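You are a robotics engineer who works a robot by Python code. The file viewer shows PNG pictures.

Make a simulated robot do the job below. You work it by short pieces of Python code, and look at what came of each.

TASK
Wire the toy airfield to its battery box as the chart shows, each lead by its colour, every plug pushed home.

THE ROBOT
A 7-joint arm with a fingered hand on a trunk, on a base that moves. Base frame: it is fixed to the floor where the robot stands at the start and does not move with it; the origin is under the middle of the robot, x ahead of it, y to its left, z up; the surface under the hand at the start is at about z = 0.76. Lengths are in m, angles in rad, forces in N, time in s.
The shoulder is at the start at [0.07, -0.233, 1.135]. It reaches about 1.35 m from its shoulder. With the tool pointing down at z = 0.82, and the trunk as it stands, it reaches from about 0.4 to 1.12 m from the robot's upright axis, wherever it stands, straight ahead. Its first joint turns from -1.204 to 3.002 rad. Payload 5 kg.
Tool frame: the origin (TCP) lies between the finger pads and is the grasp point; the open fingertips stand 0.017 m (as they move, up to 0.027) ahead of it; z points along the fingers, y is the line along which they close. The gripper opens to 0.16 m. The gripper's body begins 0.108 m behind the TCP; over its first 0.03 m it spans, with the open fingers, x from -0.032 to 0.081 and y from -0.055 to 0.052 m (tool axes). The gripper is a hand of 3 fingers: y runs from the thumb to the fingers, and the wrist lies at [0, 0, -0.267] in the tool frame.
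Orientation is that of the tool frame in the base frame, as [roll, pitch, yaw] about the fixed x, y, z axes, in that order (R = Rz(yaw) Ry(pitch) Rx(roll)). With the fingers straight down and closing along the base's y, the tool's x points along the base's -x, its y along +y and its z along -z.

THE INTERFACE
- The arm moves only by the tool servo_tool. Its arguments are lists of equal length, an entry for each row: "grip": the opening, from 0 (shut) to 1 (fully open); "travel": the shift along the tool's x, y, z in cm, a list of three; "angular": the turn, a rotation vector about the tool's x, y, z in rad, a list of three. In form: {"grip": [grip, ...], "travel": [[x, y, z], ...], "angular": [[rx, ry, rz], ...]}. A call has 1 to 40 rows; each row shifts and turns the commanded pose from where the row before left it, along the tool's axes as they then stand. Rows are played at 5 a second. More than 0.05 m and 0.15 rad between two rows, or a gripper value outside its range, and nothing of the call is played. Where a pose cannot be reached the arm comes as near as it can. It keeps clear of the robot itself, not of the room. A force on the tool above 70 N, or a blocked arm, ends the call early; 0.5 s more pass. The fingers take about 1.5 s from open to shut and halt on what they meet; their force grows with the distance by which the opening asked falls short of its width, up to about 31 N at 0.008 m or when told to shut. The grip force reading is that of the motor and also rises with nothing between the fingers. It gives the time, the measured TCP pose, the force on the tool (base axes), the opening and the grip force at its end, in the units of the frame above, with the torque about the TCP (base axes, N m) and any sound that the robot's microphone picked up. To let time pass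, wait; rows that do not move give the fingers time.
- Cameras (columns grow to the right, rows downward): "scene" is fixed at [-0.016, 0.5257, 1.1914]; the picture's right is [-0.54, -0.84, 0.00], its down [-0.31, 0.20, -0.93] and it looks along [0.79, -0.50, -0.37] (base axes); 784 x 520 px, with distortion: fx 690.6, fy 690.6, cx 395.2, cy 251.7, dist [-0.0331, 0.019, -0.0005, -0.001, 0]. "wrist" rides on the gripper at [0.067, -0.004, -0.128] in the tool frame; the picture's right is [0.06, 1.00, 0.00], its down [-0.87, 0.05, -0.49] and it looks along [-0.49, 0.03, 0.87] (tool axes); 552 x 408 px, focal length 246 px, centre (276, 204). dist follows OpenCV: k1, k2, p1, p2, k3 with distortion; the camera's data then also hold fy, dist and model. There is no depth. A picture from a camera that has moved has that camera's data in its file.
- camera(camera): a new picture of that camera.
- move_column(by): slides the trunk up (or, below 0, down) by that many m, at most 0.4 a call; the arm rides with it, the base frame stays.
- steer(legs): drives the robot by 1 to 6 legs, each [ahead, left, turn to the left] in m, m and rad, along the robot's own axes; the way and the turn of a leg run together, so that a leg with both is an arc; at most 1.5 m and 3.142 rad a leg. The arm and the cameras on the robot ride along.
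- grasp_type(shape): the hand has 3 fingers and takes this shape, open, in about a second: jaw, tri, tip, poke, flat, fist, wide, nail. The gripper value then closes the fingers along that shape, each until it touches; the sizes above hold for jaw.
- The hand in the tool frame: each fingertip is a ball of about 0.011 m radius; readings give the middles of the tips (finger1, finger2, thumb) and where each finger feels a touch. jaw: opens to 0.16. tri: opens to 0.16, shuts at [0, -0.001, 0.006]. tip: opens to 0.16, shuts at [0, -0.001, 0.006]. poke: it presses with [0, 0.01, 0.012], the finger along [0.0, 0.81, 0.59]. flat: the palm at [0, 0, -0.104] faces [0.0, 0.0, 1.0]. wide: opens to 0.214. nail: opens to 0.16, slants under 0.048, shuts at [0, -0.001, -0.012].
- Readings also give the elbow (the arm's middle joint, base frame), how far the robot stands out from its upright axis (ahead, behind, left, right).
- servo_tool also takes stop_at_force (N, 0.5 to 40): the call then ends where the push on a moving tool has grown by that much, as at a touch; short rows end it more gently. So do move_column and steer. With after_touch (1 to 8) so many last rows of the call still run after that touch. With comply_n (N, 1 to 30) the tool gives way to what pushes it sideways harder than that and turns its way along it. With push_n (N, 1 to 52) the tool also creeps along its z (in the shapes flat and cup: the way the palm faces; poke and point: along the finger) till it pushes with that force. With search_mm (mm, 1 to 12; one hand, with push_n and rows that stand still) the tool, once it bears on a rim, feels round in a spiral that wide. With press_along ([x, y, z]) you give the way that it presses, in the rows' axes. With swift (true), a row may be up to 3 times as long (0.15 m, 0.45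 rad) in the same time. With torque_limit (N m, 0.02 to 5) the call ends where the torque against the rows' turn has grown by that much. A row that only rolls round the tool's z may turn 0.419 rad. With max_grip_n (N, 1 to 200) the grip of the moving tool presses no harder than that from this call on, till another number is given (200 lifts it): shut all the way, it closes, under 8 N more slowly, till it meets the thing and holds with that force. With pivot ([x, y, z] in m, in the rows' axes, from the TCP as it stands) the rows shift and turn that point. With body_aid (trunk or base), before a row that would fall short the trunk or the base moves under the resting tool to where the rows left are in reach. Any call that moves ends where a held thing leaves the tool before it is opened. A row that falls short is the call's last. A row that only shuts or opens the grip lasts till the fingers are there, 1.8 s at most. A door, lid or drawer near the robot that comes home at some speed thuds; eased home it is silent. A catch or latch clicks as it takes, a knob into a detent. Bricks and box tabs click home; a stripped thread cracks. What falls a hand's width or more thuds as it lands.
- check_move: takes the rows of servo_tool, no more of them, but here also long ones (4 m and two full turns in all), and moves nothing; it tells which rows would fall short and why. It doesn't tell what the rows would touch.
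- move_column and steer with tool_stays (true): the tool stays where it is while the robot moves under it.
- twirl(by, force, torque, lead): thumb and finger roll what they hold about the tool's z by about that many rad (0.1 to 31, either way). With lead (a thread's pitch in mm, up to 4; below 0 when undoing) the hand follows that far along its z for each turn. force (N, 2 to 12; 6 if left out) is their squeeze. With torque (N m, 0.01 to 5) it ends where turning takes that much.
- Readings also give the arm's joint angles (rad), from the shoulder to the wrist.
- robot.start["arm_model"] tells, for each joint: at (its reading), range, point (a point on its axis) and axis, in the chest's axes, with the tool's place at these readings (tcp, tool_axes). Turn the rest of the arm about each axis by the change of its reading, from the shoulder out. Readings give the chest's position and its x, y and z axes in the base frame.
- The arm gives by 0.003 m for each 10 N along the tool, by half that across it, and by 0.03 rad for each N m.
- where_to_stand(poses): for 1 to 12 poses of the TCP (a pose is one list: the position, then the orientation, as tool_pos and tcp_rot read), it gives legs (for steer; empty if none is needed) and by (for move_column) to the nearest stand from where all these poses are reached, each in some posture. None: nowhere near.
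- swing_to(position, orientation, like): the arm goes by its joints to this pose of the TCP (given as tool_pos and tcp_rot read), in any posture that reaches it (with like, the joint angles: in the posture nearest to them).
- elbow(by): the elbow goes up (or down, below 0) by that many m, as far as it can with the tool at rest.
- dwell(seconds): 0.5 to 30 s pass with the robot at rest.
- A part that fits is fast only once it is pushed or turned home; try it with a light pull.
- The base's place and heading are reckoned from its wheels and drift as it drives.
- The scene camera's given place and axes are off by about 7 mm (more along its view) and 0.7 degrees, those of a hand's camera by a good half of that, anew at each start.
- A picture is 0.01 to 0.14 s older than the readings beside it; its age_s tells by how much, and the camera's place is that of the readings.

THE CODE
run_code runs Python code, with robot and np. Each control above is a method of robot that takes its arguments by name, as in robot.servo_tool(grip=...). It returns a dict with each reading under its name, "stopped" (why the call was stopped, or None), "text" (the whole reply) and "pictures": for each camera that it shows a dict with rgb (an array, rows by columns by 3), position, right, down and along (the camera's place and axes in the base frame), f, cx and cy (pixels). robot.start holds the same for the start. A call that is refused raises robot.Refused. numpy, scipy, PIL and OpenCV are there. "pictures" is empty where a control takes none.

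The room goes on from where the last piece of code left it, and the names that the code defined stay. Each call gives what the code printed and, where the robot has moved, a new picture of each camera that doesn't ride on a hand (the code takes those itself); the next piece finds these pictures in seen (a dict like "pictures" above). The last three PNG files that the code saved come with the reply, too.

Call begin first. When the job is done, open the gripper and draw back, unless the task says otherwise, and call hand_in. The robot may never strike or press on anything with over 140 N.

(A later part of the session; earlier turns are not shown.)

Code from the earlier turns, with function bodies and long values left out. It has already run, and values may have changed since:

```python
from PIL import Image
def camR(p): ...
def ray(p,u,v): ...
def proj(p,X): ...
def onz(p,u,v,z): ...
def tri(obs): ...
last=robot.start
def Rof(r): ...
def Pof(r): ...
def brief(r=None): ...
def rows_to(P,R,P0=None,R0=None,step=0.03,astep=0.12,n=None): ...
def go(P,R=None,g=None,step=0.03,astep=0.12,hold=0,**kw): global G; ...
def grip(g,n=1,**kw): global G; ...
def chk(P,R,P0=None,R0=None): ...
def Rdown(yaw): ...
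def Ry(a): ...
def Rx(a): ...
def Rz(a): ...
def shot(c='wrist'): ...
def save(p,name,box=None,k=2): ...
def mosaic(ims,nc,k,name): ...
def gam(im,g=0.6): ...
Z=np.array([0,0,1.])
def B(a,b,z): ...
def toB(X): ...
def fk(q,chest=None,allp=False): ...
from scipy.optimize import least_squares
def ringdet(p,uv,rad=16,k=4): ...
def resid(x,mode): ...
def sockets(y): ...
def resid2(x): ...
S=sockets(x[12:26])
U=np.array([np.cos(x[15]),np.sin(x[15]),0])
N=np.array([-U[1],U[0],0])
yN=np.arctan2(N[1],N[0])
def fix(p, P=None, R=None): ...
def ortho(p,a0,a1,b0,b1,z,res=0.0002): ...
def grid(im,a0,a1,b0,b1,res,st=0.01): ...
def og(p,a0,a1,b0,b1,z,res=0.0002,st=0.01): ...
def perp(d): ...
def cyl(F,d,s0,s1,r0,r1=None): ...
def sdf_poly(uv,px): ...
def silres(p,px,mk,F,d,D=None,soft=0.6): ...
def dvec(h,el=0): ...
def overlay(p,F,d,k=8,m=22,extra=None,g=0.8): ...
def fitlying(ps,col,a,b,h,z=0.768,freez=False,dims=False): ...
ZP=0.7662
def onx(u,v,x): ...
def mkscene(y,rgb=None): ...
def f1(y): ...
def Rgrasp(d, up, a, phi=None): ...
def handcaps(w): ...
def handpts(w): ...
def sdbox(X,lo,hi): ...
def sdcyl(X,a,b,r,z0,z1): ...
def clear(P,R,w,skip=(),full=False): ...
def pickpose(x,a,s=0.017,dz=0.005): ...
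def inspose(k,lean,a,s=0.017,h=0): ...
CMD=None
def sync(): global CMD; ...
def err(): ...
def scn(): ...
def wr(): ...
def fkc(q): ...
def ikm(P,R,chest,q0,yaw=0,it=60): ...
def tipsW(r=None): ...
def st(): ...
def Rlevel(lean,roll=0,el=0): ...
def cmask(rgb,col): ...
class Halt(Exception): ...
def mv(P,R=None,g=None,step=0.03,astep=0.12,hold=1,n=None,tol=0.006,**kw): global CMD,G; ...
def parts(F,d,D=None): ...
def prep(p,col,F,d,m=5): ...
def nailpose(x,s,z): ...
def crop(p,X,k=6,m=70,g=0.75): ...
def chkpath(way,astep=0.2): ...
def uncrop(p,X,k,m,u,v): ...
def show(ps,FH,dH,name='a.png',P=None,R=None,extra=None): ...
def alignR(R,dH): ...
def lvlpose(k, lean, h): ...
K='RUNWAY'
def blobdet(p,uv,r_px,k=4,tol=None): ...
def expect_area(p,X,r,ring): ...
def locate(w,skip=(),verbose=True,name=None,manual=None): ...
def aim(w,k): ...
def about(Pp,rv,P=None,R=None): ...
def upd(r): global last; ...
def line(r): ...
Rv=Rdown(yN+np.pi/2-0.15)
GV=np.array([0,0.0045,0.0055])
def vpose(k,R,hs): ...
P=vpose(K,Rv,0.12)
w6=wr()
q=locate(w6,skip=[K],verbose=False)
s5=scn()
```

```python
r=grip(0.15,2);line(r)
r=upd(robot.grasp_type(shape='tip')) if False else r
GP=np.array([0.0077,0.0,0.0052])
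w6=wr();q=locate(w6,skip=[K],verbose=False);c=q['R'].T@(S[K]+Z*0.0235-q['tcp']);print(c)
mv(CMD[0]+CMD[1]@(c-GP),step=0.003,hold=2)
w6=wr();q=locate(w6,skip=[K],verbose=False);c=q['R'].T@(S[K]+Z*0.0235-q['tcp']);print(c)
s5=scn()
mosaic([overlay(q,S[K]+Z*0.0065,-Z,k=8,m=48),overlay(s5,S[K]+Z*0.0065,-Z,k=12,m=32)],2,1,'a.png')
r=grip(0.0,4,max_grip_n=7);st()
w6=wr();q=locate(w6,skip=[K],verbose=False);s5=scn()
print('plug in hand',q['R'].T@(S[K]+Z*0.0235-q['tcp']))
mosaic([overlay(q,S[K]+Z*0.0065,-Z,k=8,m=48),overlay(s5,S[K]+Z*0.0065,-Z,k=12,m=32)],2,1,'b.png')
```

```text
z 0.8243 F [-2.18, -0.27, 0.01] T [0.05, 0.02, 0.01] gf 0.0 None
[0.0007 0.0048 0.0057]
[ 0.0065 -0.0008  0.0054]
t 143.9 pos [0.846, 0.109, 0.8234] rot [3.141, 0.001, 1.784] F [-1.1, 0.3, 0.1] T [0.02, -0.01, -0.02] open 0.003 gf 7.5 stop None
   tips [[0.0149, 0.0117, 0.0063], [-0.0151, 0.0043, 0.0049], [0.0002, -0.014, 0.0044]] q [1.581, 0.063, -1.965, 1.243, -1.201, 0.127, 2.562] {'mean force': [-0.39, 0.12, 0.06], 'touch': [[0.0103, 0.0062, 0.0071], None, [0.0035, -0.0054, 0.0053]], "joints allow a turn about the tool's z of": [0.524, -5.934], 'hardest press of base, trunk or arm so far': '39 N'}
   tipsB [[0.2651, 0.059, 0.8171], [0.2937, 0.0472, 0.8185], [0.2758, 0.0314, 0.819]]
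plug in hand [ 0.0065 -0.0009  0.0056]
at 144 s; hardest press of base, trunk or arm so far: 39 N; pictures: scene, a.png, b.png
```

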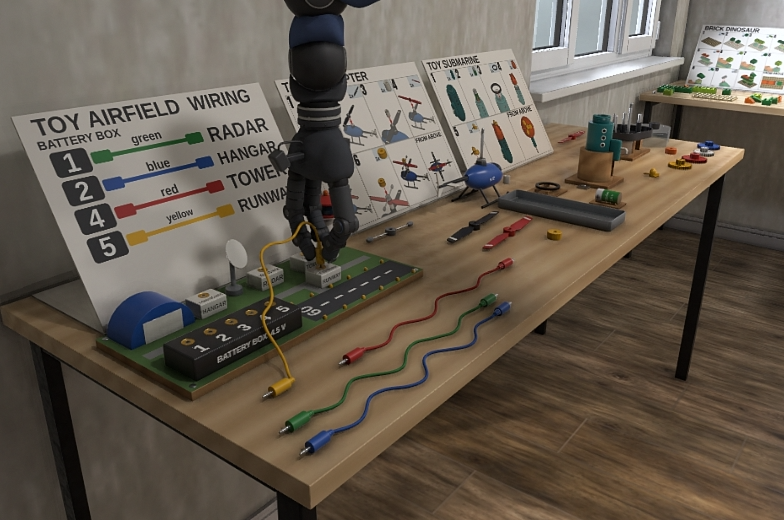

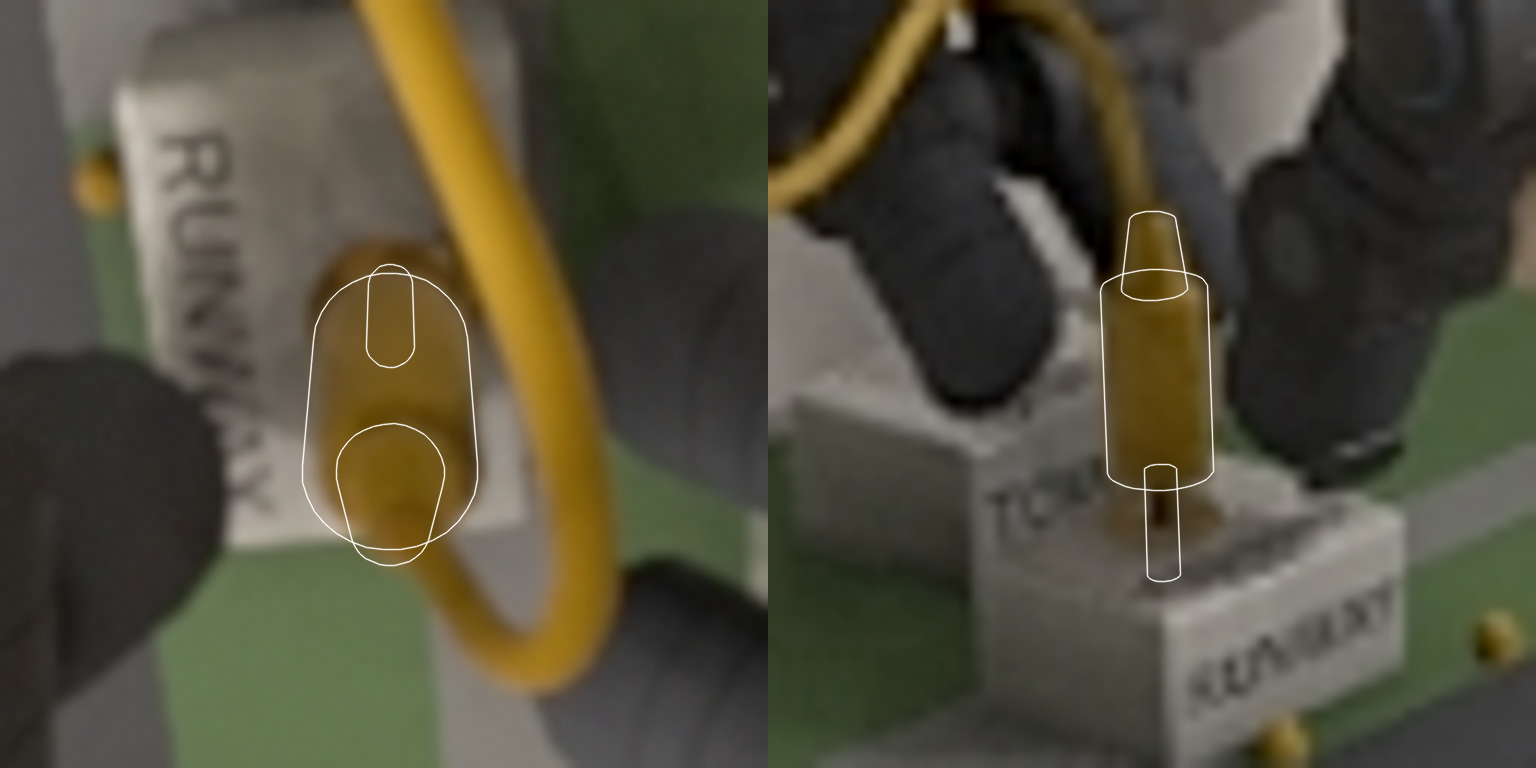

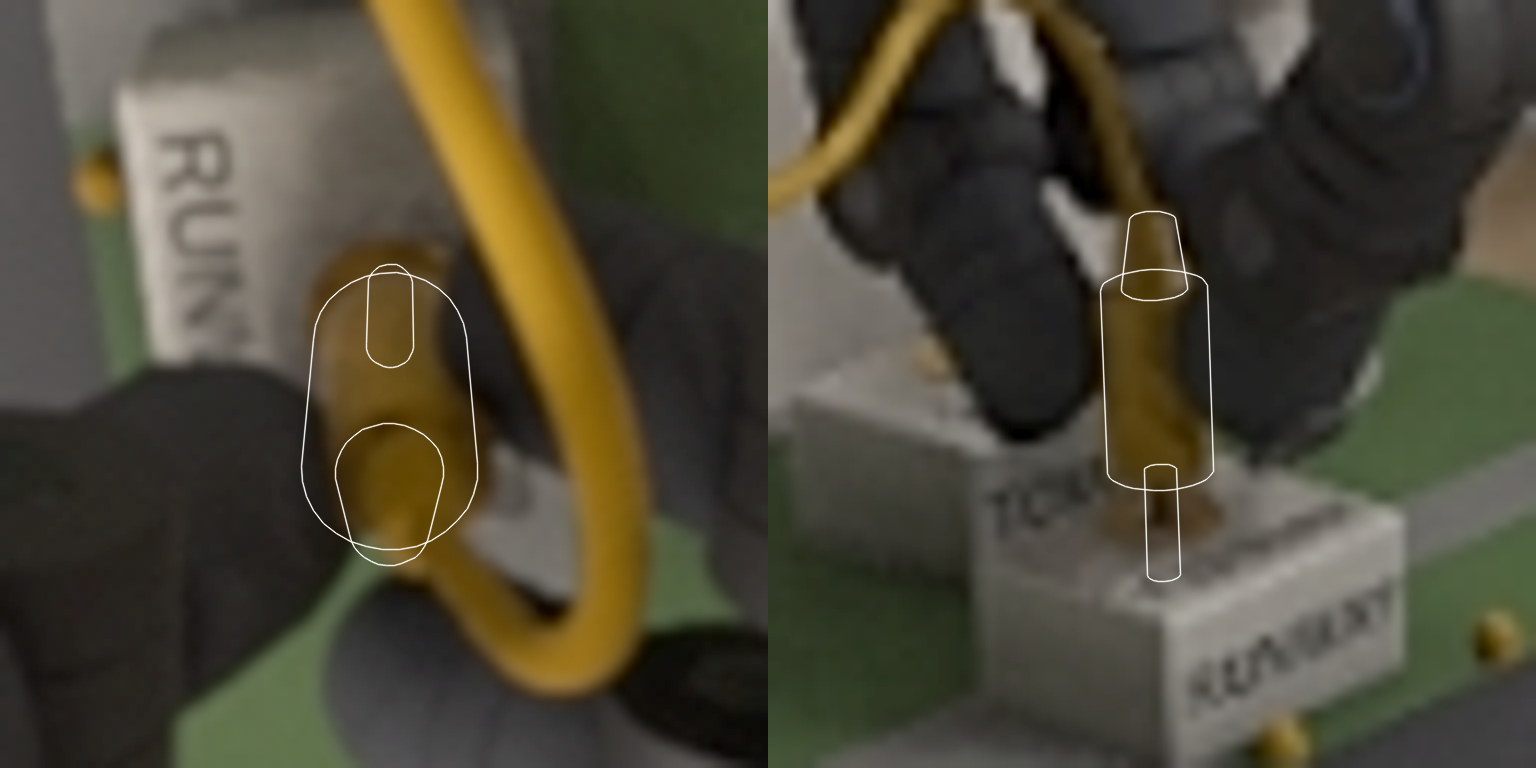

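```python
mv(CMD[0]-CMD[1][:,1]*0.0005,n=1,hold=0)
r=grip(0.0,4,max_grip_n=18);st()
for i in range(12):
    r=mv(CMD[0]-Z*0.001,n=1,hold=3);line(r)
    if r['stopped'] or r['mean force'][2]>14: break
w6=wr();q=locate(w6,skip=[K],verbose=False);s5=scn()
print('plug in hand',q['R'].T@(S[K]+Z*0.017-q['tcp']))
mosaic([overlay(q,S[K]+Z*0.00,-Z,k=8,m=48),overlay(s5,S[K]+Z*0.00,-Z,k=12,m=32)],2,1,'b.png')
```

```text
t 145.1 pos [0.8464, 0.1083, 0.823] rot [3.141, 0.0, 1.784] F [-1.3, 0.9, -0.5] T [-0.02, -0.06, -0.03] open 0.003 gf 18.6 stop None
   tips [[0.0149, 0.0117, 0.0063], [-0.0157, -0.0007, 0.0018], [0.0002, -0.0135, 0.0044]] q [1.581, 0.063, -1.965, 1.244, -1.199, 0.126, 2.562] {'mean force': [-0.5, 0.12, -0.19], 'touch': [[0.0104, 0.0072, 0.0057], None, [0.0023, -0.0041, 0.0049]], "joints allow a turn about the tool's z of": [0.524, -5.934], 'hardest press of base, trunk or arm so far': '39 N'}
   tipsB [[0.2659, 0.0591, 0.8167], [0.2943, 0.0423, 0.8212], [0.2767, 0.032, 0.8186]]
   z 0.8228 F [-0.71, 0.4, 0.19] T [0.03, -0.01, -0.02] gf 17.9 [[0.01, 0.0073, 0.0065], None, [0.0028, -0.0035, 0.0032]]
   z 0.8228 F [-0.58, 0.54, 0.11] T [0.02, -0.02, 0.04] gf 18.3 [[0.0093, 0.0071, 0.0061], None, [0.0028, -0.0034, 0.0044]]
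   z 0.8226 F [-1.03, 0.77, 3.09] T [0.05, 0.0, 0.02] gf 18.1 [[0.0109, 0.0069, 0.0063], None, [0.003, -0.0042, 0.0041]]
   z 0.822 F [-2.03, 0.37, 6.73] T [0.07, 0.0, 0.0] gf 18.3 [[0.0099, 0.007, 0.0053], None, [0.0032, -0.0041, 0.0045]]
   z 0.822 F [-2.5, 0.45, 7.1] T [0.04, 0.02, -0.02] gf 18.4 [[0.0097, 0.0071, 0.0063], None, [0.0028, -0.0035, 0.0035]]
   z 0.8217 F [-2.7, 0.51, 9.93] T [0.07, 0.05, 0.04] gf 18.0 [[0.0095, 0.0062, 0.0055], None, [0.0026, -0.0052, 0.004]]
   meas-cmd mm (a,b,z) [-0.5  2.   5.8] rot [-0.0006  0.002  -0.0017]
time_s: 151.5
tool_pos: [0.8477, 0.1088, 0.8215]
tcp_rot: [3.141, -0.002, 1.784]
wrist_force: [-3.9, 0.4, 12.0]
mean force: [-3.41, -0.02, 11.7]
ft_torque: [0.06, 0.06, 0.03]
opening: 0.0024
gripper_force: 17.8
shape: tri
fingertips: [[0.0154, 0.0116, 0.0058], [-0.0157, -0.0007, 0.0018], [0.0002, -0.0135, 0.0044]]
touch: [[0.0102, 0.0059, 0.0059], -, [0.0036, -0.0053, 0.003]]
joint angles: [1.576, 0.061, -1.963, 1.236, -1.197, 0.127, 2.555]
elbow: [0.6334, -0.2333, 1.3343]
joints allow a turn about the tool's z of: [0.524, -5.934]
trunk travel left (down, up): [-0.734, 0.206]
robot x, y, heading: [0.0001, -0.0009, -0.002]
stands out: [0.911, 0.28, 0.28, 0.33]
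chest position: [0.005, -0.0029, 1.3441]
chest axes: [[1.0, 0.0, -0.0043], [0.0, 1.0, 0.0016], [0.0043, -0.0016, 1.0]]
hardest press of base, trunk or arm so far: 39 N
Traceback (most recent call last):
  File "code40", line 5, in <module>
    r=mv(CMD[0]-Z*0.001,n=1,hold=3);line(r)
  File "code23", line 18, in mv
    err();print(r['text']);sync();raise Halt()
                                  ^^^^^^^^^^^^
Halt
at 152 s; hardest press of base, trunk or arm so far: 39 N; pictures: scene
```

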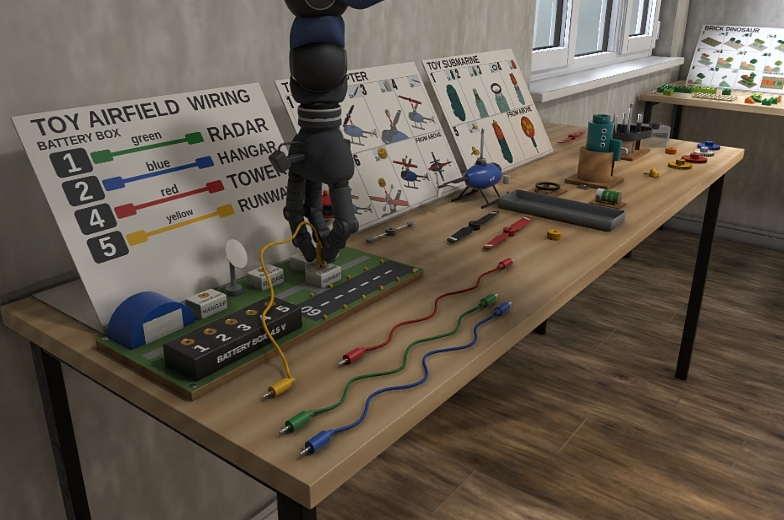

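```python
CMD=(Pof(last)-(-0.0005*U+0.002*N+0.0058*Z),Rv)
def line(r): print('   pos',(toB(r['tool_pos'])*1000).round(1),'cmdz',round(CMD[0][2]*1000,1),'F',r.get('mean force',r['wrist_force']),'T',r['ft_torque'],'gf',r['gripper_force'],'op',r['opening'],r.get('touch'))
def push(dz=-0.001,fmax=22,nmax=14,zend=None,kl=0.00025,hold=3):
    for i in range(nmax):
        F=np.array(last.get('mean force',last['wrist_force']));lat=F*[1,1,0]*kl
        if np.linalg.norm(F[:2])<0.8: lat*=0
        r=mv(CMD[0]+Z*dz+np.clip(lat,-0.001,0.001),n=1,hold=hold,tol=0.025);line(r)
        if r['stopped'] or abs(r['mean force'][2])>fmax: break
        if zend is not None and (r['tool_pos'][2]-zend)*np.sign(dz)>0: break
r=grip(0.0,3,max_grip_n=25);line(r)
push(fmax=20)
w6=wr();q=locate(w6,skip=[K],verbose=False);s5=scn()
print('plug in hand',q['R'].T@(S[K]+Z*0.017-q['tcp']))
mosaic([overlay(q,S[K]+Z*0.00,-Z,k=8,m=48),overlay(s5,S[K]+Z*0.00,-Z,k=12,m=32)],2,1,'b.png')
```

```text
pos [279.2  45.7 821.5] cmdz 815.7 F [-3.33, -0.37, 11.36] T [0.07, 0.07, 0.01] gf 25.3 op 0.0025 [[0.0101, 0.0058, 0.0062], None, [0.0025, -0.005, 0.0046]]
   pos [278.8  44.5 820.8] cmdz 814.7 F [-1.61, 0.44, 11.15] T [0.08, 0.0, 0.01] gf 24.8 op 0.0029 [[0.0095, 0.0068, 0.0056], None, [0.0022, -0.0037, 0.0042]]
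   pos [278.8  43.5 820.1] cmdz 813.7 F [-0.81, 0.45, 11.18] T [0.11, 0.0, -0.01] gf 24.8 op 0.0029 [[0.0101, 0.007, 0.006], None, [0.0022, -0.0036, 0.0049]]
   pos [278.5  43.7 819.9] cmdz 812.7 F [-1.28, -0.35, 11.37] T [0.06, 0.02, -0.01] gf 25.2 op 0.0029 [[0.0099, 0.0063, 0.0067], None, [0.0022, -0.0041, 0.0038]]
   pos [278.   44.5 816.5] cmdz 811.7 F [-1.53, 0.75, 10.51] T [0.12, -0.05, 0.03] gf 25.2 op 0.0028 [[0.0094, 0.0068, 0.0066], None, [0.0028, -0.0039, 0.0035]]
  !! heard: snap
   pos [278.6  44.9 815.1] cmdz 810.7 F [0.04, 1.48, 8.75] T [0.12, -0.05, 0.01] gf 24.9 op 0.0028 [[0.0099, 0.0066, 0.0062], None, [0.0025, -0.0043, 0.0042]]
   pos [278.3  45.  814.7] cmdz 809.7 F [-0.22, 0.65, 8.83] T [0.07, -0.04, -0.02] gf 24.8 op 0.0028 [[0.0104, 0.0069, 0.0063], None, [0.002, -0.0048, 0.003]]
   pos [278.4  45.3 814.6] cmdz 808.7 F [-2.55, -0.45, 9.52] T [0.08, -0.01, 0.02] gf 25.1 op 0.0028 [[0.0099, 0.0074, 0.0059], None, [0.0014, -0.0037, 0.0036]]
   pos [277.9  42.8 814.2] cmdz 807.7 F [-1.62, -0.83, 12.19] T [0.04, 0.0, 0.02] gf 25.3 op 0.0032 [[0.0106, 0.0071, 0.0052], None, [0.0015, -0.0043, 0.0041]]
   pos [277.8  42.5 813.9] cmdz 806.7 F [-1.29, -0.97, 14.23] T [0.12, -0.01, 0.0] gf 25.2 op 0.0032 [[0.0099, 0.0068, 0.0052], None, [0.0025, -0.0043, 0.0041]]
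   pos [277.5  42.1 813.3] cmdz 805.7 F [-0.47, -0.33, 16.79] T [0.14, 0.01, 0.0] gf 25.2 op 0.0034 [[0.0094, 0.0081, 0.0046], None, [0.0016, -0.0046, 0.003]]
   pos [277.4  41.7 813. ] cmdz 804.7 F [-1.36, -0.53, 18.88] T [0.15, -0.08, 0.0] gf 24.4 op 0.004 [[0.0104, 0.0058, 0.0054], None, [0.0016, -0.004, 0.0025]]
   pos [276.7  42.2 813.3] cmdz 803.7 F [-0.29, -0.7, 19.17] T [0.12, -0.05, 0.02] gf 25.1 op 0.0039 [[0.0098, 0.0078, 0.0042], None, [0.0026, -0.0041, 0.0038]]
   pos [276.9  42.3 812.8] cmdz 802.7 F [-3.1, -0.19, 22.44] T [0.21, -0.07, 0.05] gf 25.6 op 0.004 [[0.0107, 0.0067, 0.0054], None, [0.0021, -0.0038, 0.0026]]
plug in hand [0.0058 0.002  0.0017]
at 164 s; hardest press of base, trunk or arm so far: 39 N; pictures: scene, b.png
```

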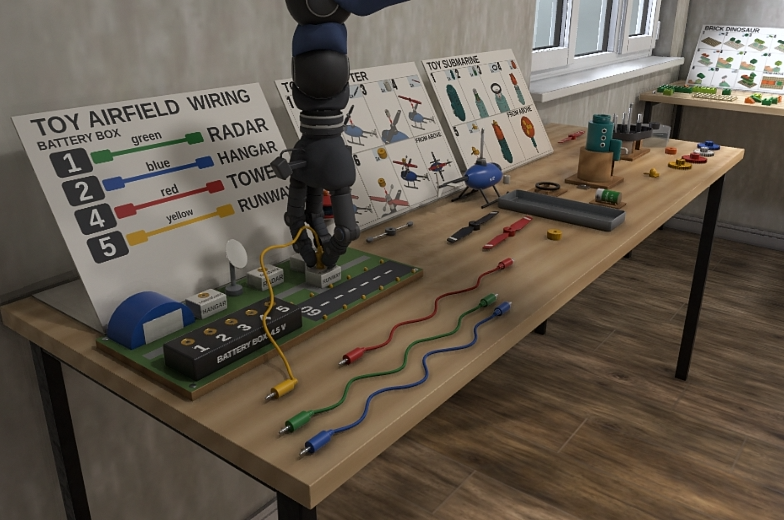

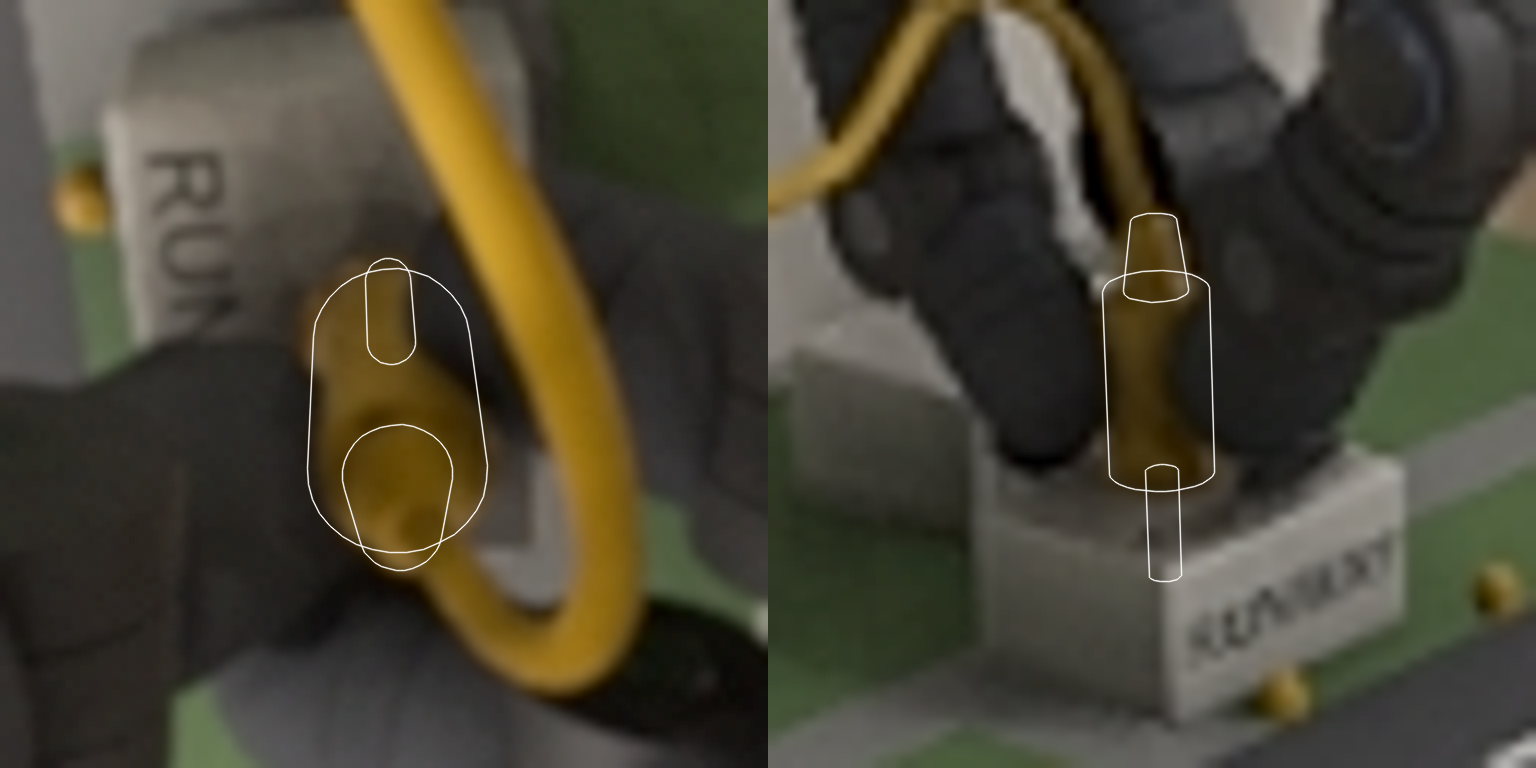

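```python
r=mv(CMD[0]+Z*0.008,n=2,hold=2,tol=0.02);line(r)
r=grip(0.22,2);line(r)
mv(CMD[0]+Z*0.02,step=0.008,tol=0.01);line(last)
mv(CMD[0]+Z*0.09+CMD[1][:,1]*0.008,step=0.015);line(last)
s5=scn();Image.fromarray(overlay(s5,S[K]+Z*0.00,-Z,k=14,m=32)).save('a.png')
plugged=['RUNWAY']
mv(B(0.09,-0.10,0.92),Rdown(yN-np.pi/2));err()
w6=wr();q=locate(w6);save(q,'w.png')
```

```text
pos [278.4  42.  814.9] cmdz 810.7 F [-0.49, 1.54, 6.95] T [0.08, -0.05, 0.0] gf 25.2 op 0.0038 [[0.0109, 0.0067, 0.0061], None, [0.001, -0.0036, 0.0027]]
   pos [277.9  42.1 814.1] cmdz 810.7 F [-0.08, 0.42, 0.22] T [0.01, 0.01, 0.02] gf 0.0 op 0.0353 None
   pos [277.6  42.4 831.6] cmdz 830.7 F [0.4, -0.5, 0.2] T [0.03, 0.0, 0.02] gf 0.0 op 0.0358 None
   pos [279.9  49.4 921.9] cmdz 920.7 F [0.0, -0.6, 0.4] T [-0.03, -0.04, -0.02] gf 0.1 op 0.0358 None
   meas-cmd mm (a,b,z) [159.9 128.5   1.1] rot [ 0.0152 -0.0086 -2.5373]
time_s: 171.7
tool_pos: [0.8204, 0.1294, 0.9211]
tcp_rot: [-3.132, -0.009, 1.328]
wrist_force: [-0.3, -0.6, 0.4]
ft_torque: [0.01, -0.03, 0.04]
opening: 0.0358
gripper_force: 0.1
shape: tri
fingertips: [[0.0156, 0.028, 0.0058], [-0.0149, 0.0277, 0.0065], [-0.0005, -0.0294, 0.0052]]
joint angles: [1.532, 0.106, -1.667, 1.312, -1.456, -0.007, 3.021]
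elbow: [0.6317, -0.2568, 1.3319]
out of reach, approached as far as the arm can: row 5 (row 5: joint 5, 7 at its end (1 is at the shoulder); short by 0.01 m and 0.122 rad)
joints allow a turn about the tool's z of: [0.0, -6.283]
trunk travel left (down, up): [-0.742, 0.198]
robot x, y, heading: [0.0001, -0.0009, -0.002]
stands out: [0.901, 0.28, 0.28, 0.34]
chest position: [0.0074, -0.0013, 1.3565]
chest axes: [[1.0, 0.0, -0.0053], [0.0, 1.0, 0.0013], [0.0053, -0.0013, 1.0]]
hardest press of base, trunk or arm so far: 39 N
Traceback (most recent call last):
  File "code42", line 8, in <module>
    mv(B(0.09,-0.10,0.92),Rdown(yN-np.pi/2));err()
    ~~^^^^^^^^^^^^^^^^^^^^^^^^^^^^^^^^^^^^^^
  File "code23", line 18, in mv
    err();print(r['text']);sync();raise Halt()
                                  ^^^^^^^^^^^^
Halt
at 172 s; hardest press of base, trunk or arm so far: 39 N; pictures: scene, a.png
```

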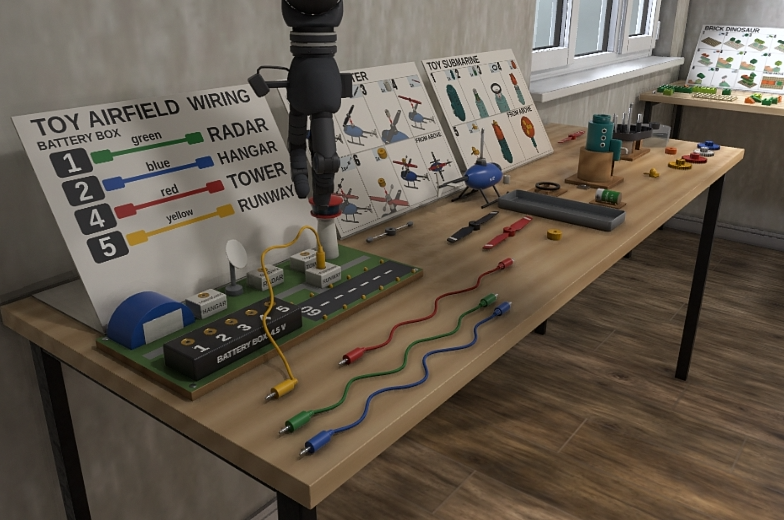

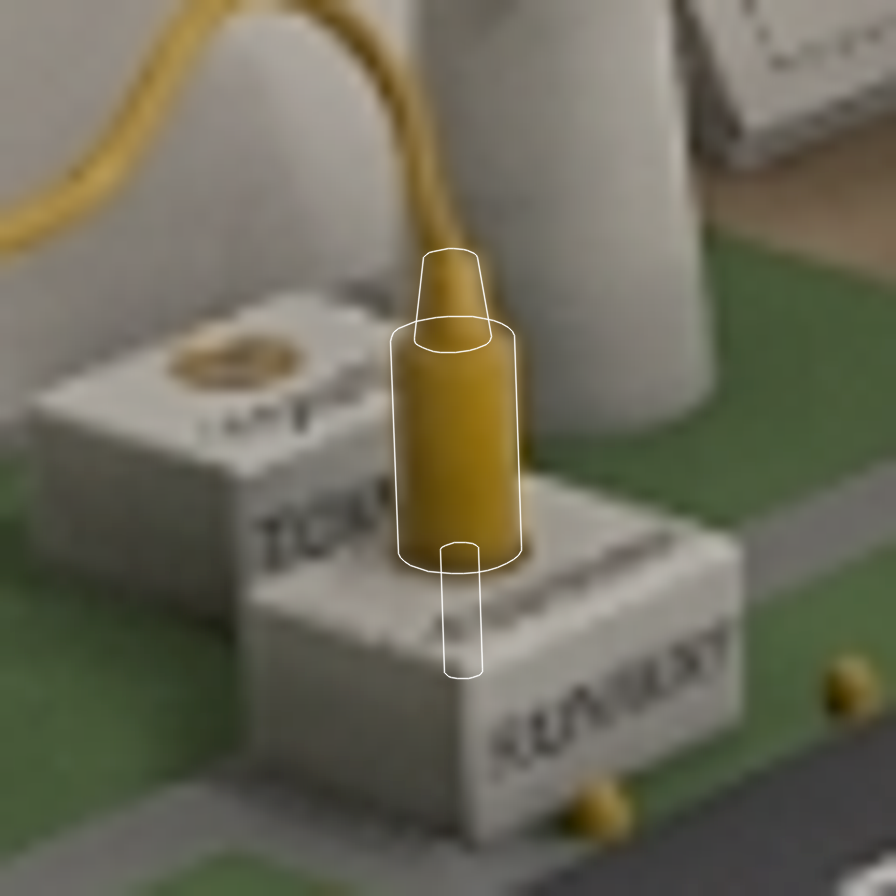

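```python
def armclear(q=None,chest=None):
    q=last['joint angles'] if q is None else q
    P,R,ps,ax=fk(q,chest,allp=True);out=[]
    for a,b in [(ps[3],ps[4]),(ps[4],ps[5]),(ps[5],ps[6])]:
        X=np.array([toB(a+(b-a)*t) for t in np.linspace(0,1,25)]);out.append(round(sdbox(X,[-0.055,-0.245,0.72],[1.5,0.3,0.7597]).min(),4))
    return out,toB(ps[4]).round(3),toB(ps[5]).round(3)
print('contact',armclear([0.649,0.48,-1.438,1.593,0.593,-0.176,2.29],[0.0007,-0.0043,1.3537]))
print('free   ',armclear([0.654,0.487,-1.44,1.609,0.592,-0.19,2.286],[0.005,-0.0043,1.3537]))
print('free   ',armclear([0.656,0.49,-1.433,1.623,0.564,-0.23,2.29],[0.0058,-0.0043,1.3537]))
def yawB(R): # heading of tool x in board terms, unwrapped about -N
    h=np.arctan2(R[:,0]@N,R[:,0]@U);return (h+np.pi/2+np.pi)%(2*np.pi)-np.pi-np.pi/2
def RdB(h): return Rdown(h+yN-np.pi/2)
def mvyaw(P,h,**kw):
    h0=yawB(CMD[1]);P0=CMD[0].copy();n=int(np.ceil(abs(h-h0)/2.0+1e-9))
    for i in range(1,n+1): r=mv(P0+(P-P0)*i/n,RdB(h0+(h-h0)*i/n),astep=0.14,**kw)
    return r
mvyaw(B(0.09,-0.11,0.94),0.0);err()
w6=wr();q=locate(w6);save(q,'w.png')
```

```text
contact ([np.float64(0.0704), np.float64(0.0531), np.float64(0.0586)], array([ 0.373, -0.299,  0.805]), array([ 0.339, -0.212,  0.818]))
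free    ([np.float64(0.0724), np.float64(0.0588), np.float64(0.0651)], array([ 0.376, -0.296,  0.811]), array([ 0.34 , -0.21 ,  0.825]))
free    ([np.float64(0.0765), np.float64(0.0651), np.float64(0.07)], array([ 0.376, -0.295,  0.818]), array([ 0.339, -0.209,  0.831]))
   meas-cmd mm (a,b,z) [ 1.   0.4 -0.1] rot [-0.0036  0.004  -0.0043]
   locate d(a,b,z)mm [-0.2 -1.   0.1] rot [-0.0006  0.      0.0002] [('2', 1.33, [0.1, 0.3]), ('HANGAR', 1.08, [0.1, -0.3]), ('L00', np.float64(1.46), [-0.2, 0.1]), ('L01', np.float64(1.34), [-0.2, -0.1])]
at 178 s; hardest press of base, trunk or arm so far: 39 N; pictures: scene, w.png
```

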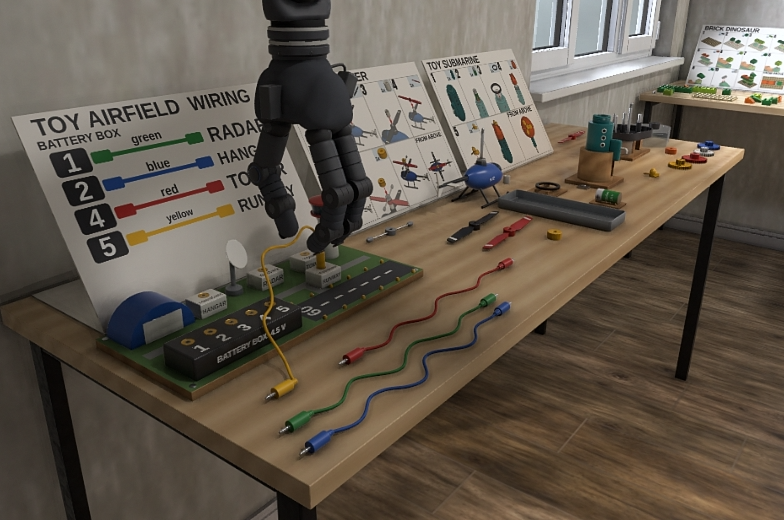

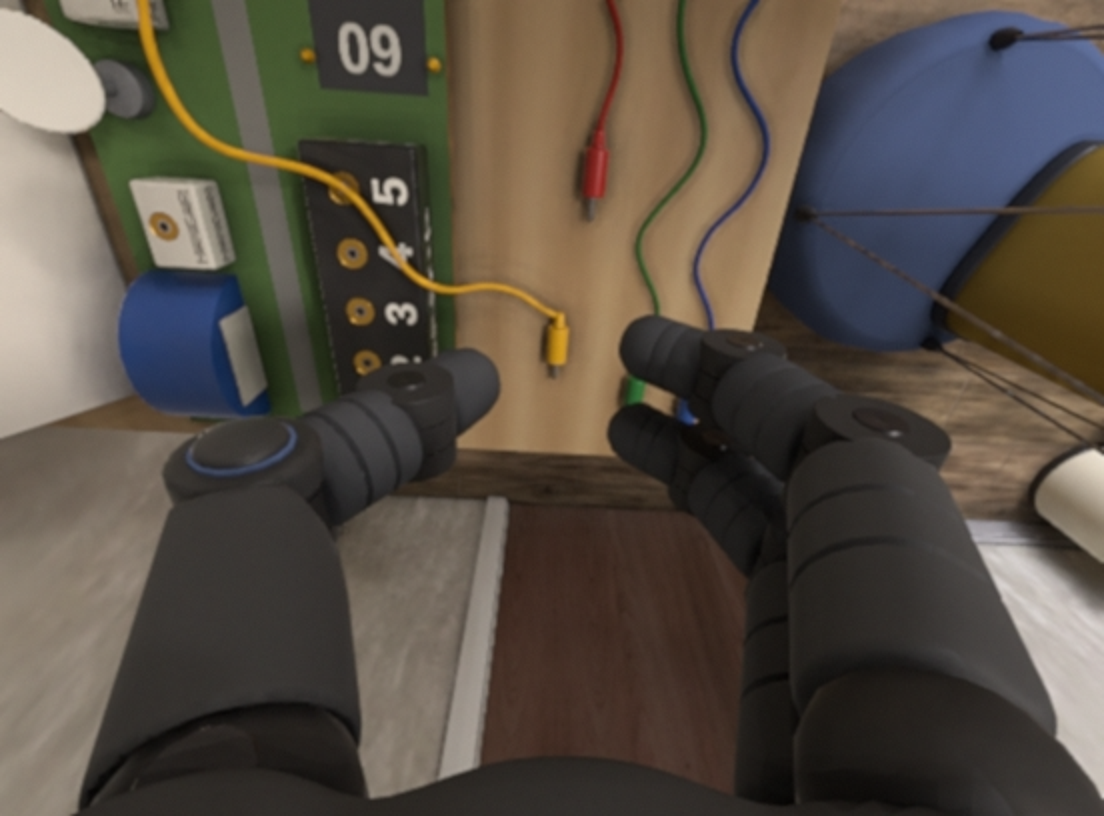

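```python
for nm,uv,x_ in [('thDIP',(204,191.5),0.013),('thPIP',(115,223.5),0.017),('f1DIP',(350,176),0.027),('f1PIP',(432,209),0.029)]: print(nm,onx(*uv,x_))
MODE='nail'
def handcaps(w):
    h=w/2;C=[]
    for x,sg,r in [(0.015,1,0.0095),(-0.015,1,0.0095),(0,-1,0.011)]:
        if MODE=='nail':
            t=np.array([x,sg*(h+r+0.0015),-0.0122]);dp=np.array([x,sg*(h+0.035),-0.022]);pp=np.array([x,sg*(0.7*h+0.058),-0.056]);mc=np.array([x,sg*0.033,-0.108])
        else:
            t=np.array([x,sg*(h+r+0.0015),0.0055]);dp=np.array([x,sg*(h+0.0235),-0.021]);pp=np.array([x,sg*(0.7*h+0.045),-0.057]);mc=np.array([x,sg*0.033,-0.108])
        C+=[(t,dp,r),(dp,pp,r+0.002),(pp,mc,r+0.004)]
    for x in (-0.012,0.012):
        C+=[(np.array([x,-0.036,-0.125]),np.array([x,0.034,-0.125]),0.022)]
    C+=[(np.array([0,0,-0.15]),np.array([0,0,-0.27]),0.045),(np.array([0.068,-0.004,-0.13]),np.array([0.074,-0.004,-0.15]),0.018),(np.array([-0.03,-0.035,-0.115]),np.array([-0.03,-0.035,-0.135]),0.013)]
    return C
for k,nb in [('4',['5']),('2',['4','5']),('1',['2','4','5']),('5',['4']),('2',['1'])]:
    plugged=nb
    for ln in (-60,-75,-90,-100,-110,-120):
        P,R=lvlpose(k,ln,-0.007);print(k,ln,clear(P,R,0.012,skip=('bat','table','board')).popitem() if False else list(clear(P,R,0.012,skip=('bat','table','board')).items())[:2])
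plugged=['RUNWAY']
def fit5(ps,col,F,d,verbose=True,prior=None):
    e,f_=perp(d)
    def un(y):
        dd=d+e*y[3]+f_*y[4];return F+y[:3],dd/np.linalg.norm(dd)
    y=np.zeros(5)
    for soft in (2,0.8,0.5):
        dat=[(p,)+prep(p,col,*un(y),m=8 if soft>1 else 4) for p in ps]
        fun=lambda y:np.concatenate([silres(p,px,mk,*un(y),None,soft) for p,px,mk in dat if len(px)]+([prior(*un(y))] if prior else []))
        y=least_squares(fun,y,x_scale=[.001,.001,.001,.05,.05]).x
    return un(y)
s5=scn()
c=onz(q,556/2,345/2,ZP);F,d=fit5([q,s5],'yellow',c-U*0.012,-U)
print(toB(F),d@U,d@N,d[2])
mosaic([overlay(q,F,d,k=12,m=32),overlay(s5,F,d,k=12,m=32)],2,1,'a.png')
```

```text
thDIP [ 0.013  -0.0383 -0.0212]
thPIP [ 0.017  -0.0611 -0.0576]
f1DIP [ 0.027   0.0325 -0.0236]
f1PIP [ 0.029   0.0539 -0.055 ]
4 -60 [('plug5', (-9.6, 3)), ('hangar', (63.4, 4))]
4 -75 [('plug5', (-13.5, 3)), ('boxHANGAR', (73.0, 3))]
4 -90 [('plug5', (-5.8, 3)), ('hangar', (77.0, 6))]
4 -100 [('plug5', (-0.8, 3)), ('hangar', (74.0, 6))]
4 -110 [('plug5', (3.6, 3)), ('hangar', (70.4, 7))]
4 -120 [('plug5', (7.4, 3)), ('hangar', (63.1, 7))]
2 -60 [('plug4', (-16.3, 4)), ('plug5', (-1.2, 5))]
2 -75 [('plug4', (-2.7, 4)), ('plug5', (17.6, 5))]
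2 -90 [('plug4', (8.0, 4)), ('plug5', (35.1, 4))]
2 -100 [('plug4', (15.3, 4)), ('plug5', (42.6, 4))]
2 -110 [('plug4', (23.2, 4)), ('plug5', (49.5, 4))]
2 -120 [('plug4', (31.2, 4)), ('plug5', (57.2, 4))]
1 -60 [('plug2', (-9.6, 3)), ('plug4', (-1.2, 5))]
1 -75 [('plug2', (-13.5, 3)), ('plug4', (17.6, 5))]
1 -90 [('plug2', (-5.8, 3)), ('plug4', (35.1, 4))]
1 -100 [('plug2', (-0.8, 3)), ('plug4', (42.6, 4))]
1 -110 [('plug2', (3.6, 3)), ('plug4', (49.5, 4))]
1 -120 [('plug2', (7.4, 3)), ('plug4', (57.2, 4))]
5 -60 [('plug4', (7.2, 6)), ('boxRUNWAY', (44.6, 5))]
5 -75 [('plug4', (1.5, 6)), ('boxRUNWAY', (61.8, 5))]
5 -90 [('plug4', (-5.6, 6)), ('hangar', (77.0, 6))]
5 -100 [('plug4', (-9.4, 6)), ('hangar', (74.0, 6))]
5 -110 [('plug4', (-12.7, 6)), ('hangar', (70.4, 7))]
5 -120 [('plug4', (-9.5, 6)), ('hangar', (63.1, 7))]
2 -60 [('plug1', (7.2, 6)), ('hangar', (62.4, 4))]
2 -75 [('plug1', (1.5, 6)), ('hangar', (73.1, 3))]
2 -90 [('plug1', (-5.6, 6)), ('hangar', (77.0, 6))]
2 -100 [('plug1', (-9.4, 6)), ('hangar', (74.0, 6))]
2 -110 [('plug1', (-12.7, 6)), ('hangar', (70.4, 7))]
2 -120 [('plug1', (-9.5, 6)), ('hangar', (63.1, 7))]
[ 0.0253 -0.1143  0.7661] -0.9993928300038498 -0.03307043347090818 -0.010968945571134231
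at 178 s; hardest press of base, trunk or arm so far: 39 N; pictures: a.png
```

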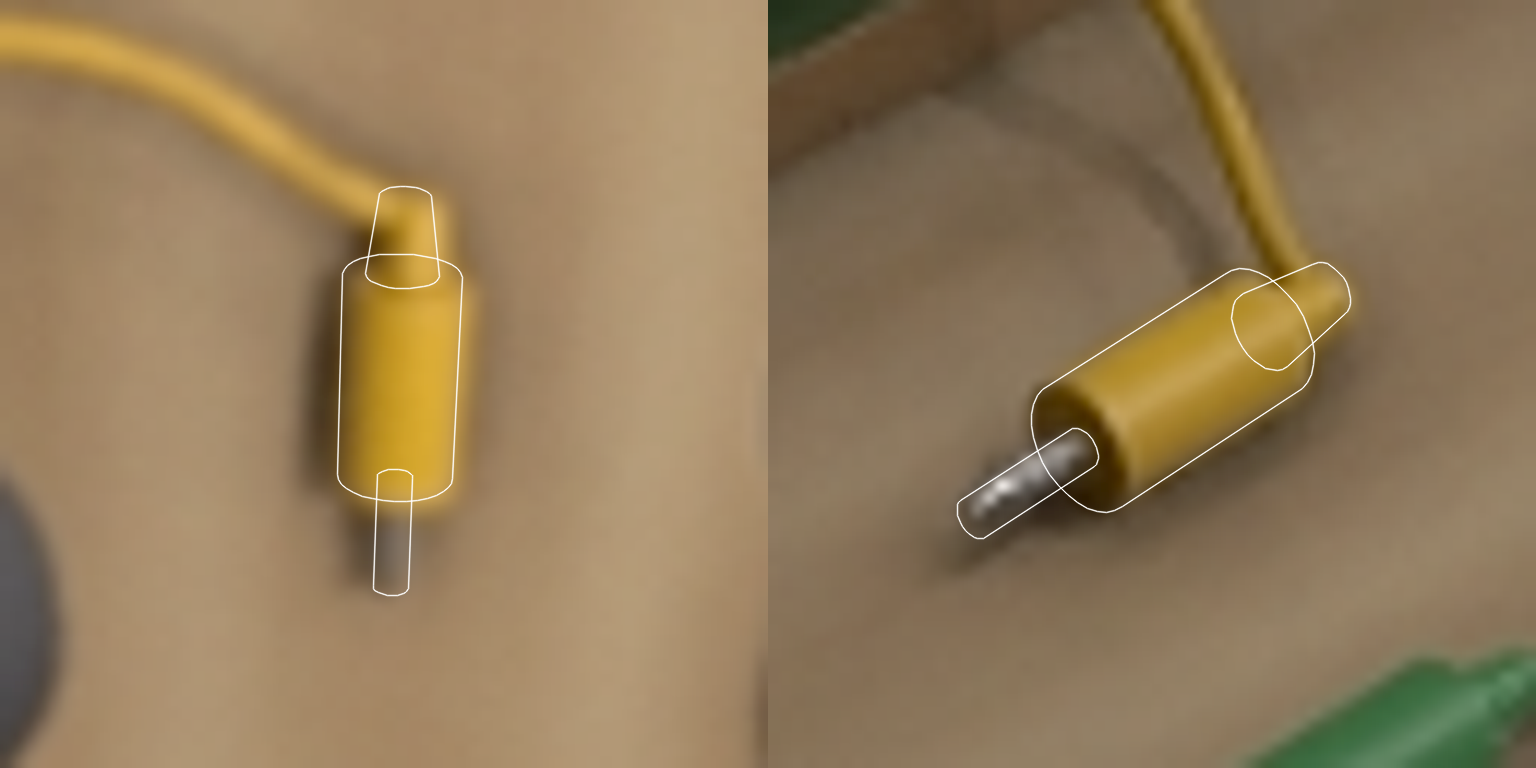

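```python
def xof(F,d): f=toB(F);return np.array([f[0],f[1],np.arctan2(d@N,d@U),ZP])
x=xof(F,d)
r=upd(robot.grasp_type(shape='nail'));G=1
P,R=nailpose(x,0.019,0.86);print(clear(*nailpose(x,0.019,0.7605),0.023))
r=grip(0.145,2)
mv(P,R,step=0.02);mv(P-Z*0.075,R,step=0.012,hold=2,stop_at_force=6);err()
q=locate(wr());s5=scn()
x=fitlying([q],'yellow',*x[:3],z=ZP)[:4];print(x)
mosaic([overlay(q,B(x[0],x[1],x[3]),dvec(x[2]),k=8,m=48),overlay(s5,B(x[0],x[1],x[3]),dvec(x[2]),k=8,m=48)],2,1,'a.png')
```

```text
{'table': (2.0, 6), 'bat': (3.0, 8), 'board': (8.8, 7), 'hangar': (114.6, 8)}
   meas-cmd mm (a,b,z) [ 2.  -0.1 -0.8] rot [-0.0066  0.008   0.0058]
   locate d(a,b,z)mm [ 2.1 -4.7  3.4] rot [ 0.0006  0.0005 -0.0011] [('2', 0.86, [1.6, 0.5]), ('3', 1.18, [-0.4, -0.3])]
[ 0.0255 -0.1172 -3.1883  0.7662]
at 187 s; hardest press of base, trunk or arm so far: 39 N; pictures: scene, a.png
```

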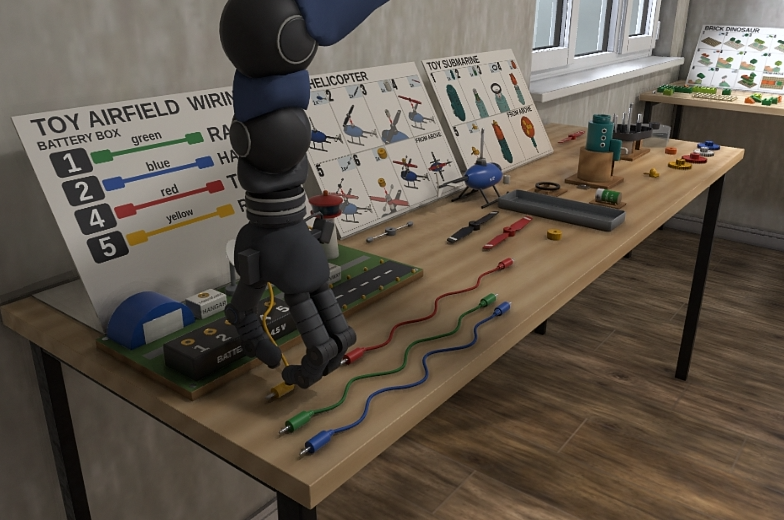

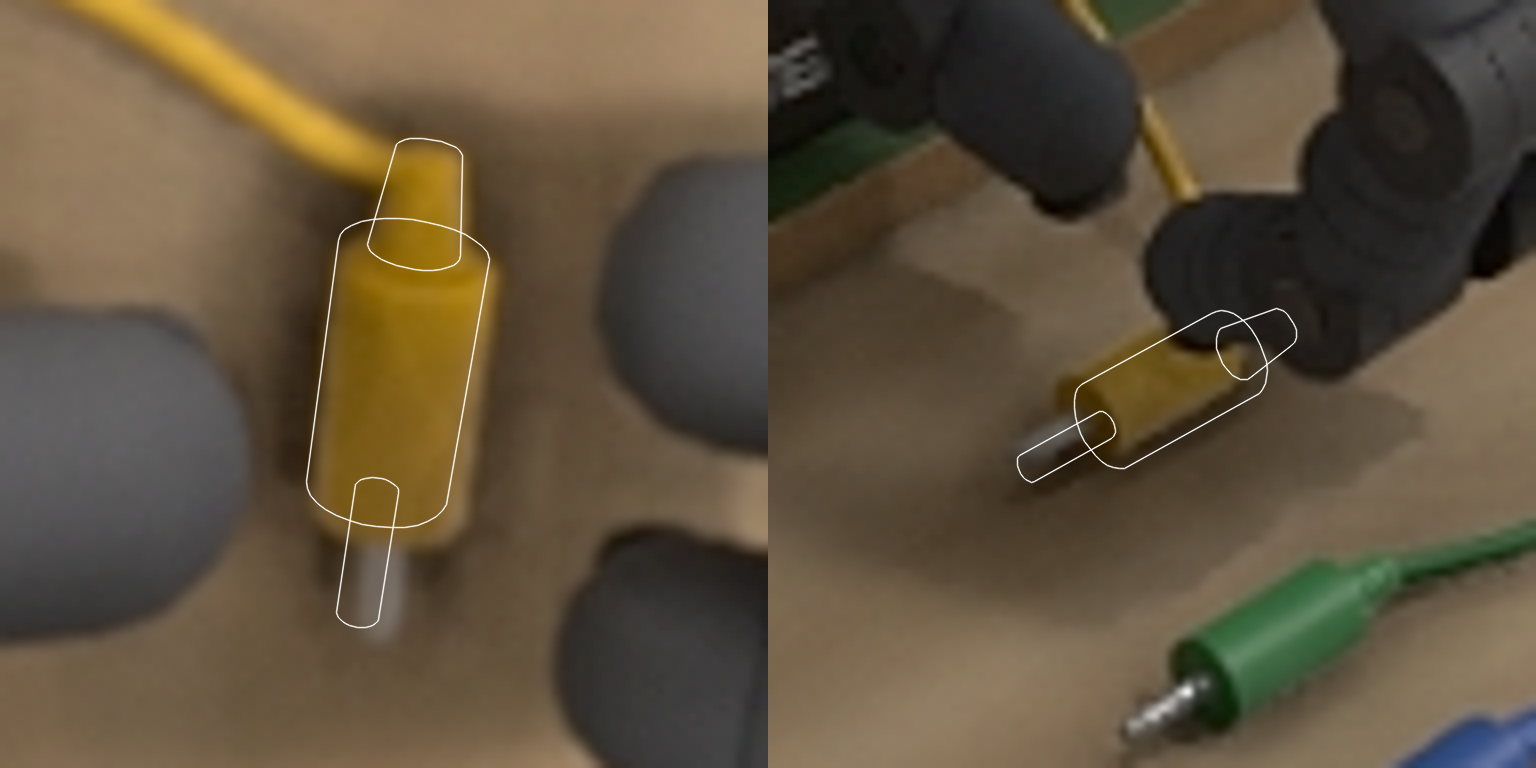

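```python
w6=wr();x=xof(F,d)
def pick2(p,X,k,m,tipuv,bootuv,z=ZP):
    t=onz(p,*uncrop(p,X,k,m,*tipuv),z);b=onz(p,*uncrop(p,X,k,m,*bootuv),z);d=(t-b)/np.linalg.norm(t-b);print('len',np.linalg.norm(t-b));return xof(t-d*0.012,d)
x2=pick2(w6,B(x[0],x[1],x[3])-dvec(x[2])*0.01,8,48,(378,625),(425,160)) if False else x
mosaic([overlay(w6,B(x[0],x[1],x[3]),dvec(x[2]),k=8,m=48),overlay(s5,B(x[0],x[1],x[3]),dvec(x[2]),k=8,m=48)],2,1,'a.png')
c=proj(w6,B(x[0],x[1],x[3])-dvec(x[2])*0.01).astype(int)
for row in (c[1],c[1]+10): print(w6['rgb'][row,c[0]-18:c[0]+19:2].tolist())
```

```text
[[52, 39, 25], [41, 29, 18], [33, 23, 14], [32, 21, 9], [63, 44, 16], [90, 63, 16], [88, 60, 7], [93, 63, 8], [100, 69, 11], [103, 71, 11], [111, 77, 14], [110, 76, 13], [115, 79, 19], [115, 84, 36], [75, 56, 29], [49, 36, 21], [50, 37, 24], [57, 43, 28], [61, 47, 31]]
[[50, 39, 29], [40, 29, 18], [30, 19, 10], [39, 25, 7], [92, 67, 29], [93, 64, 12], [94, 64, 10], [97, 66, 12], [98, 68, 13], [101, 70, 16], [106, 74, 20], [104, 73, 20], [108, 78, 31], [92, 69, 39], [53, 38, 21], [55, 41, 27], [63, 48, 33], [71, 55, 37], [75, 58, 39]]
at 187 s; hardest press of base, trunk or arm so far: 39 N; pictures: a.png
```

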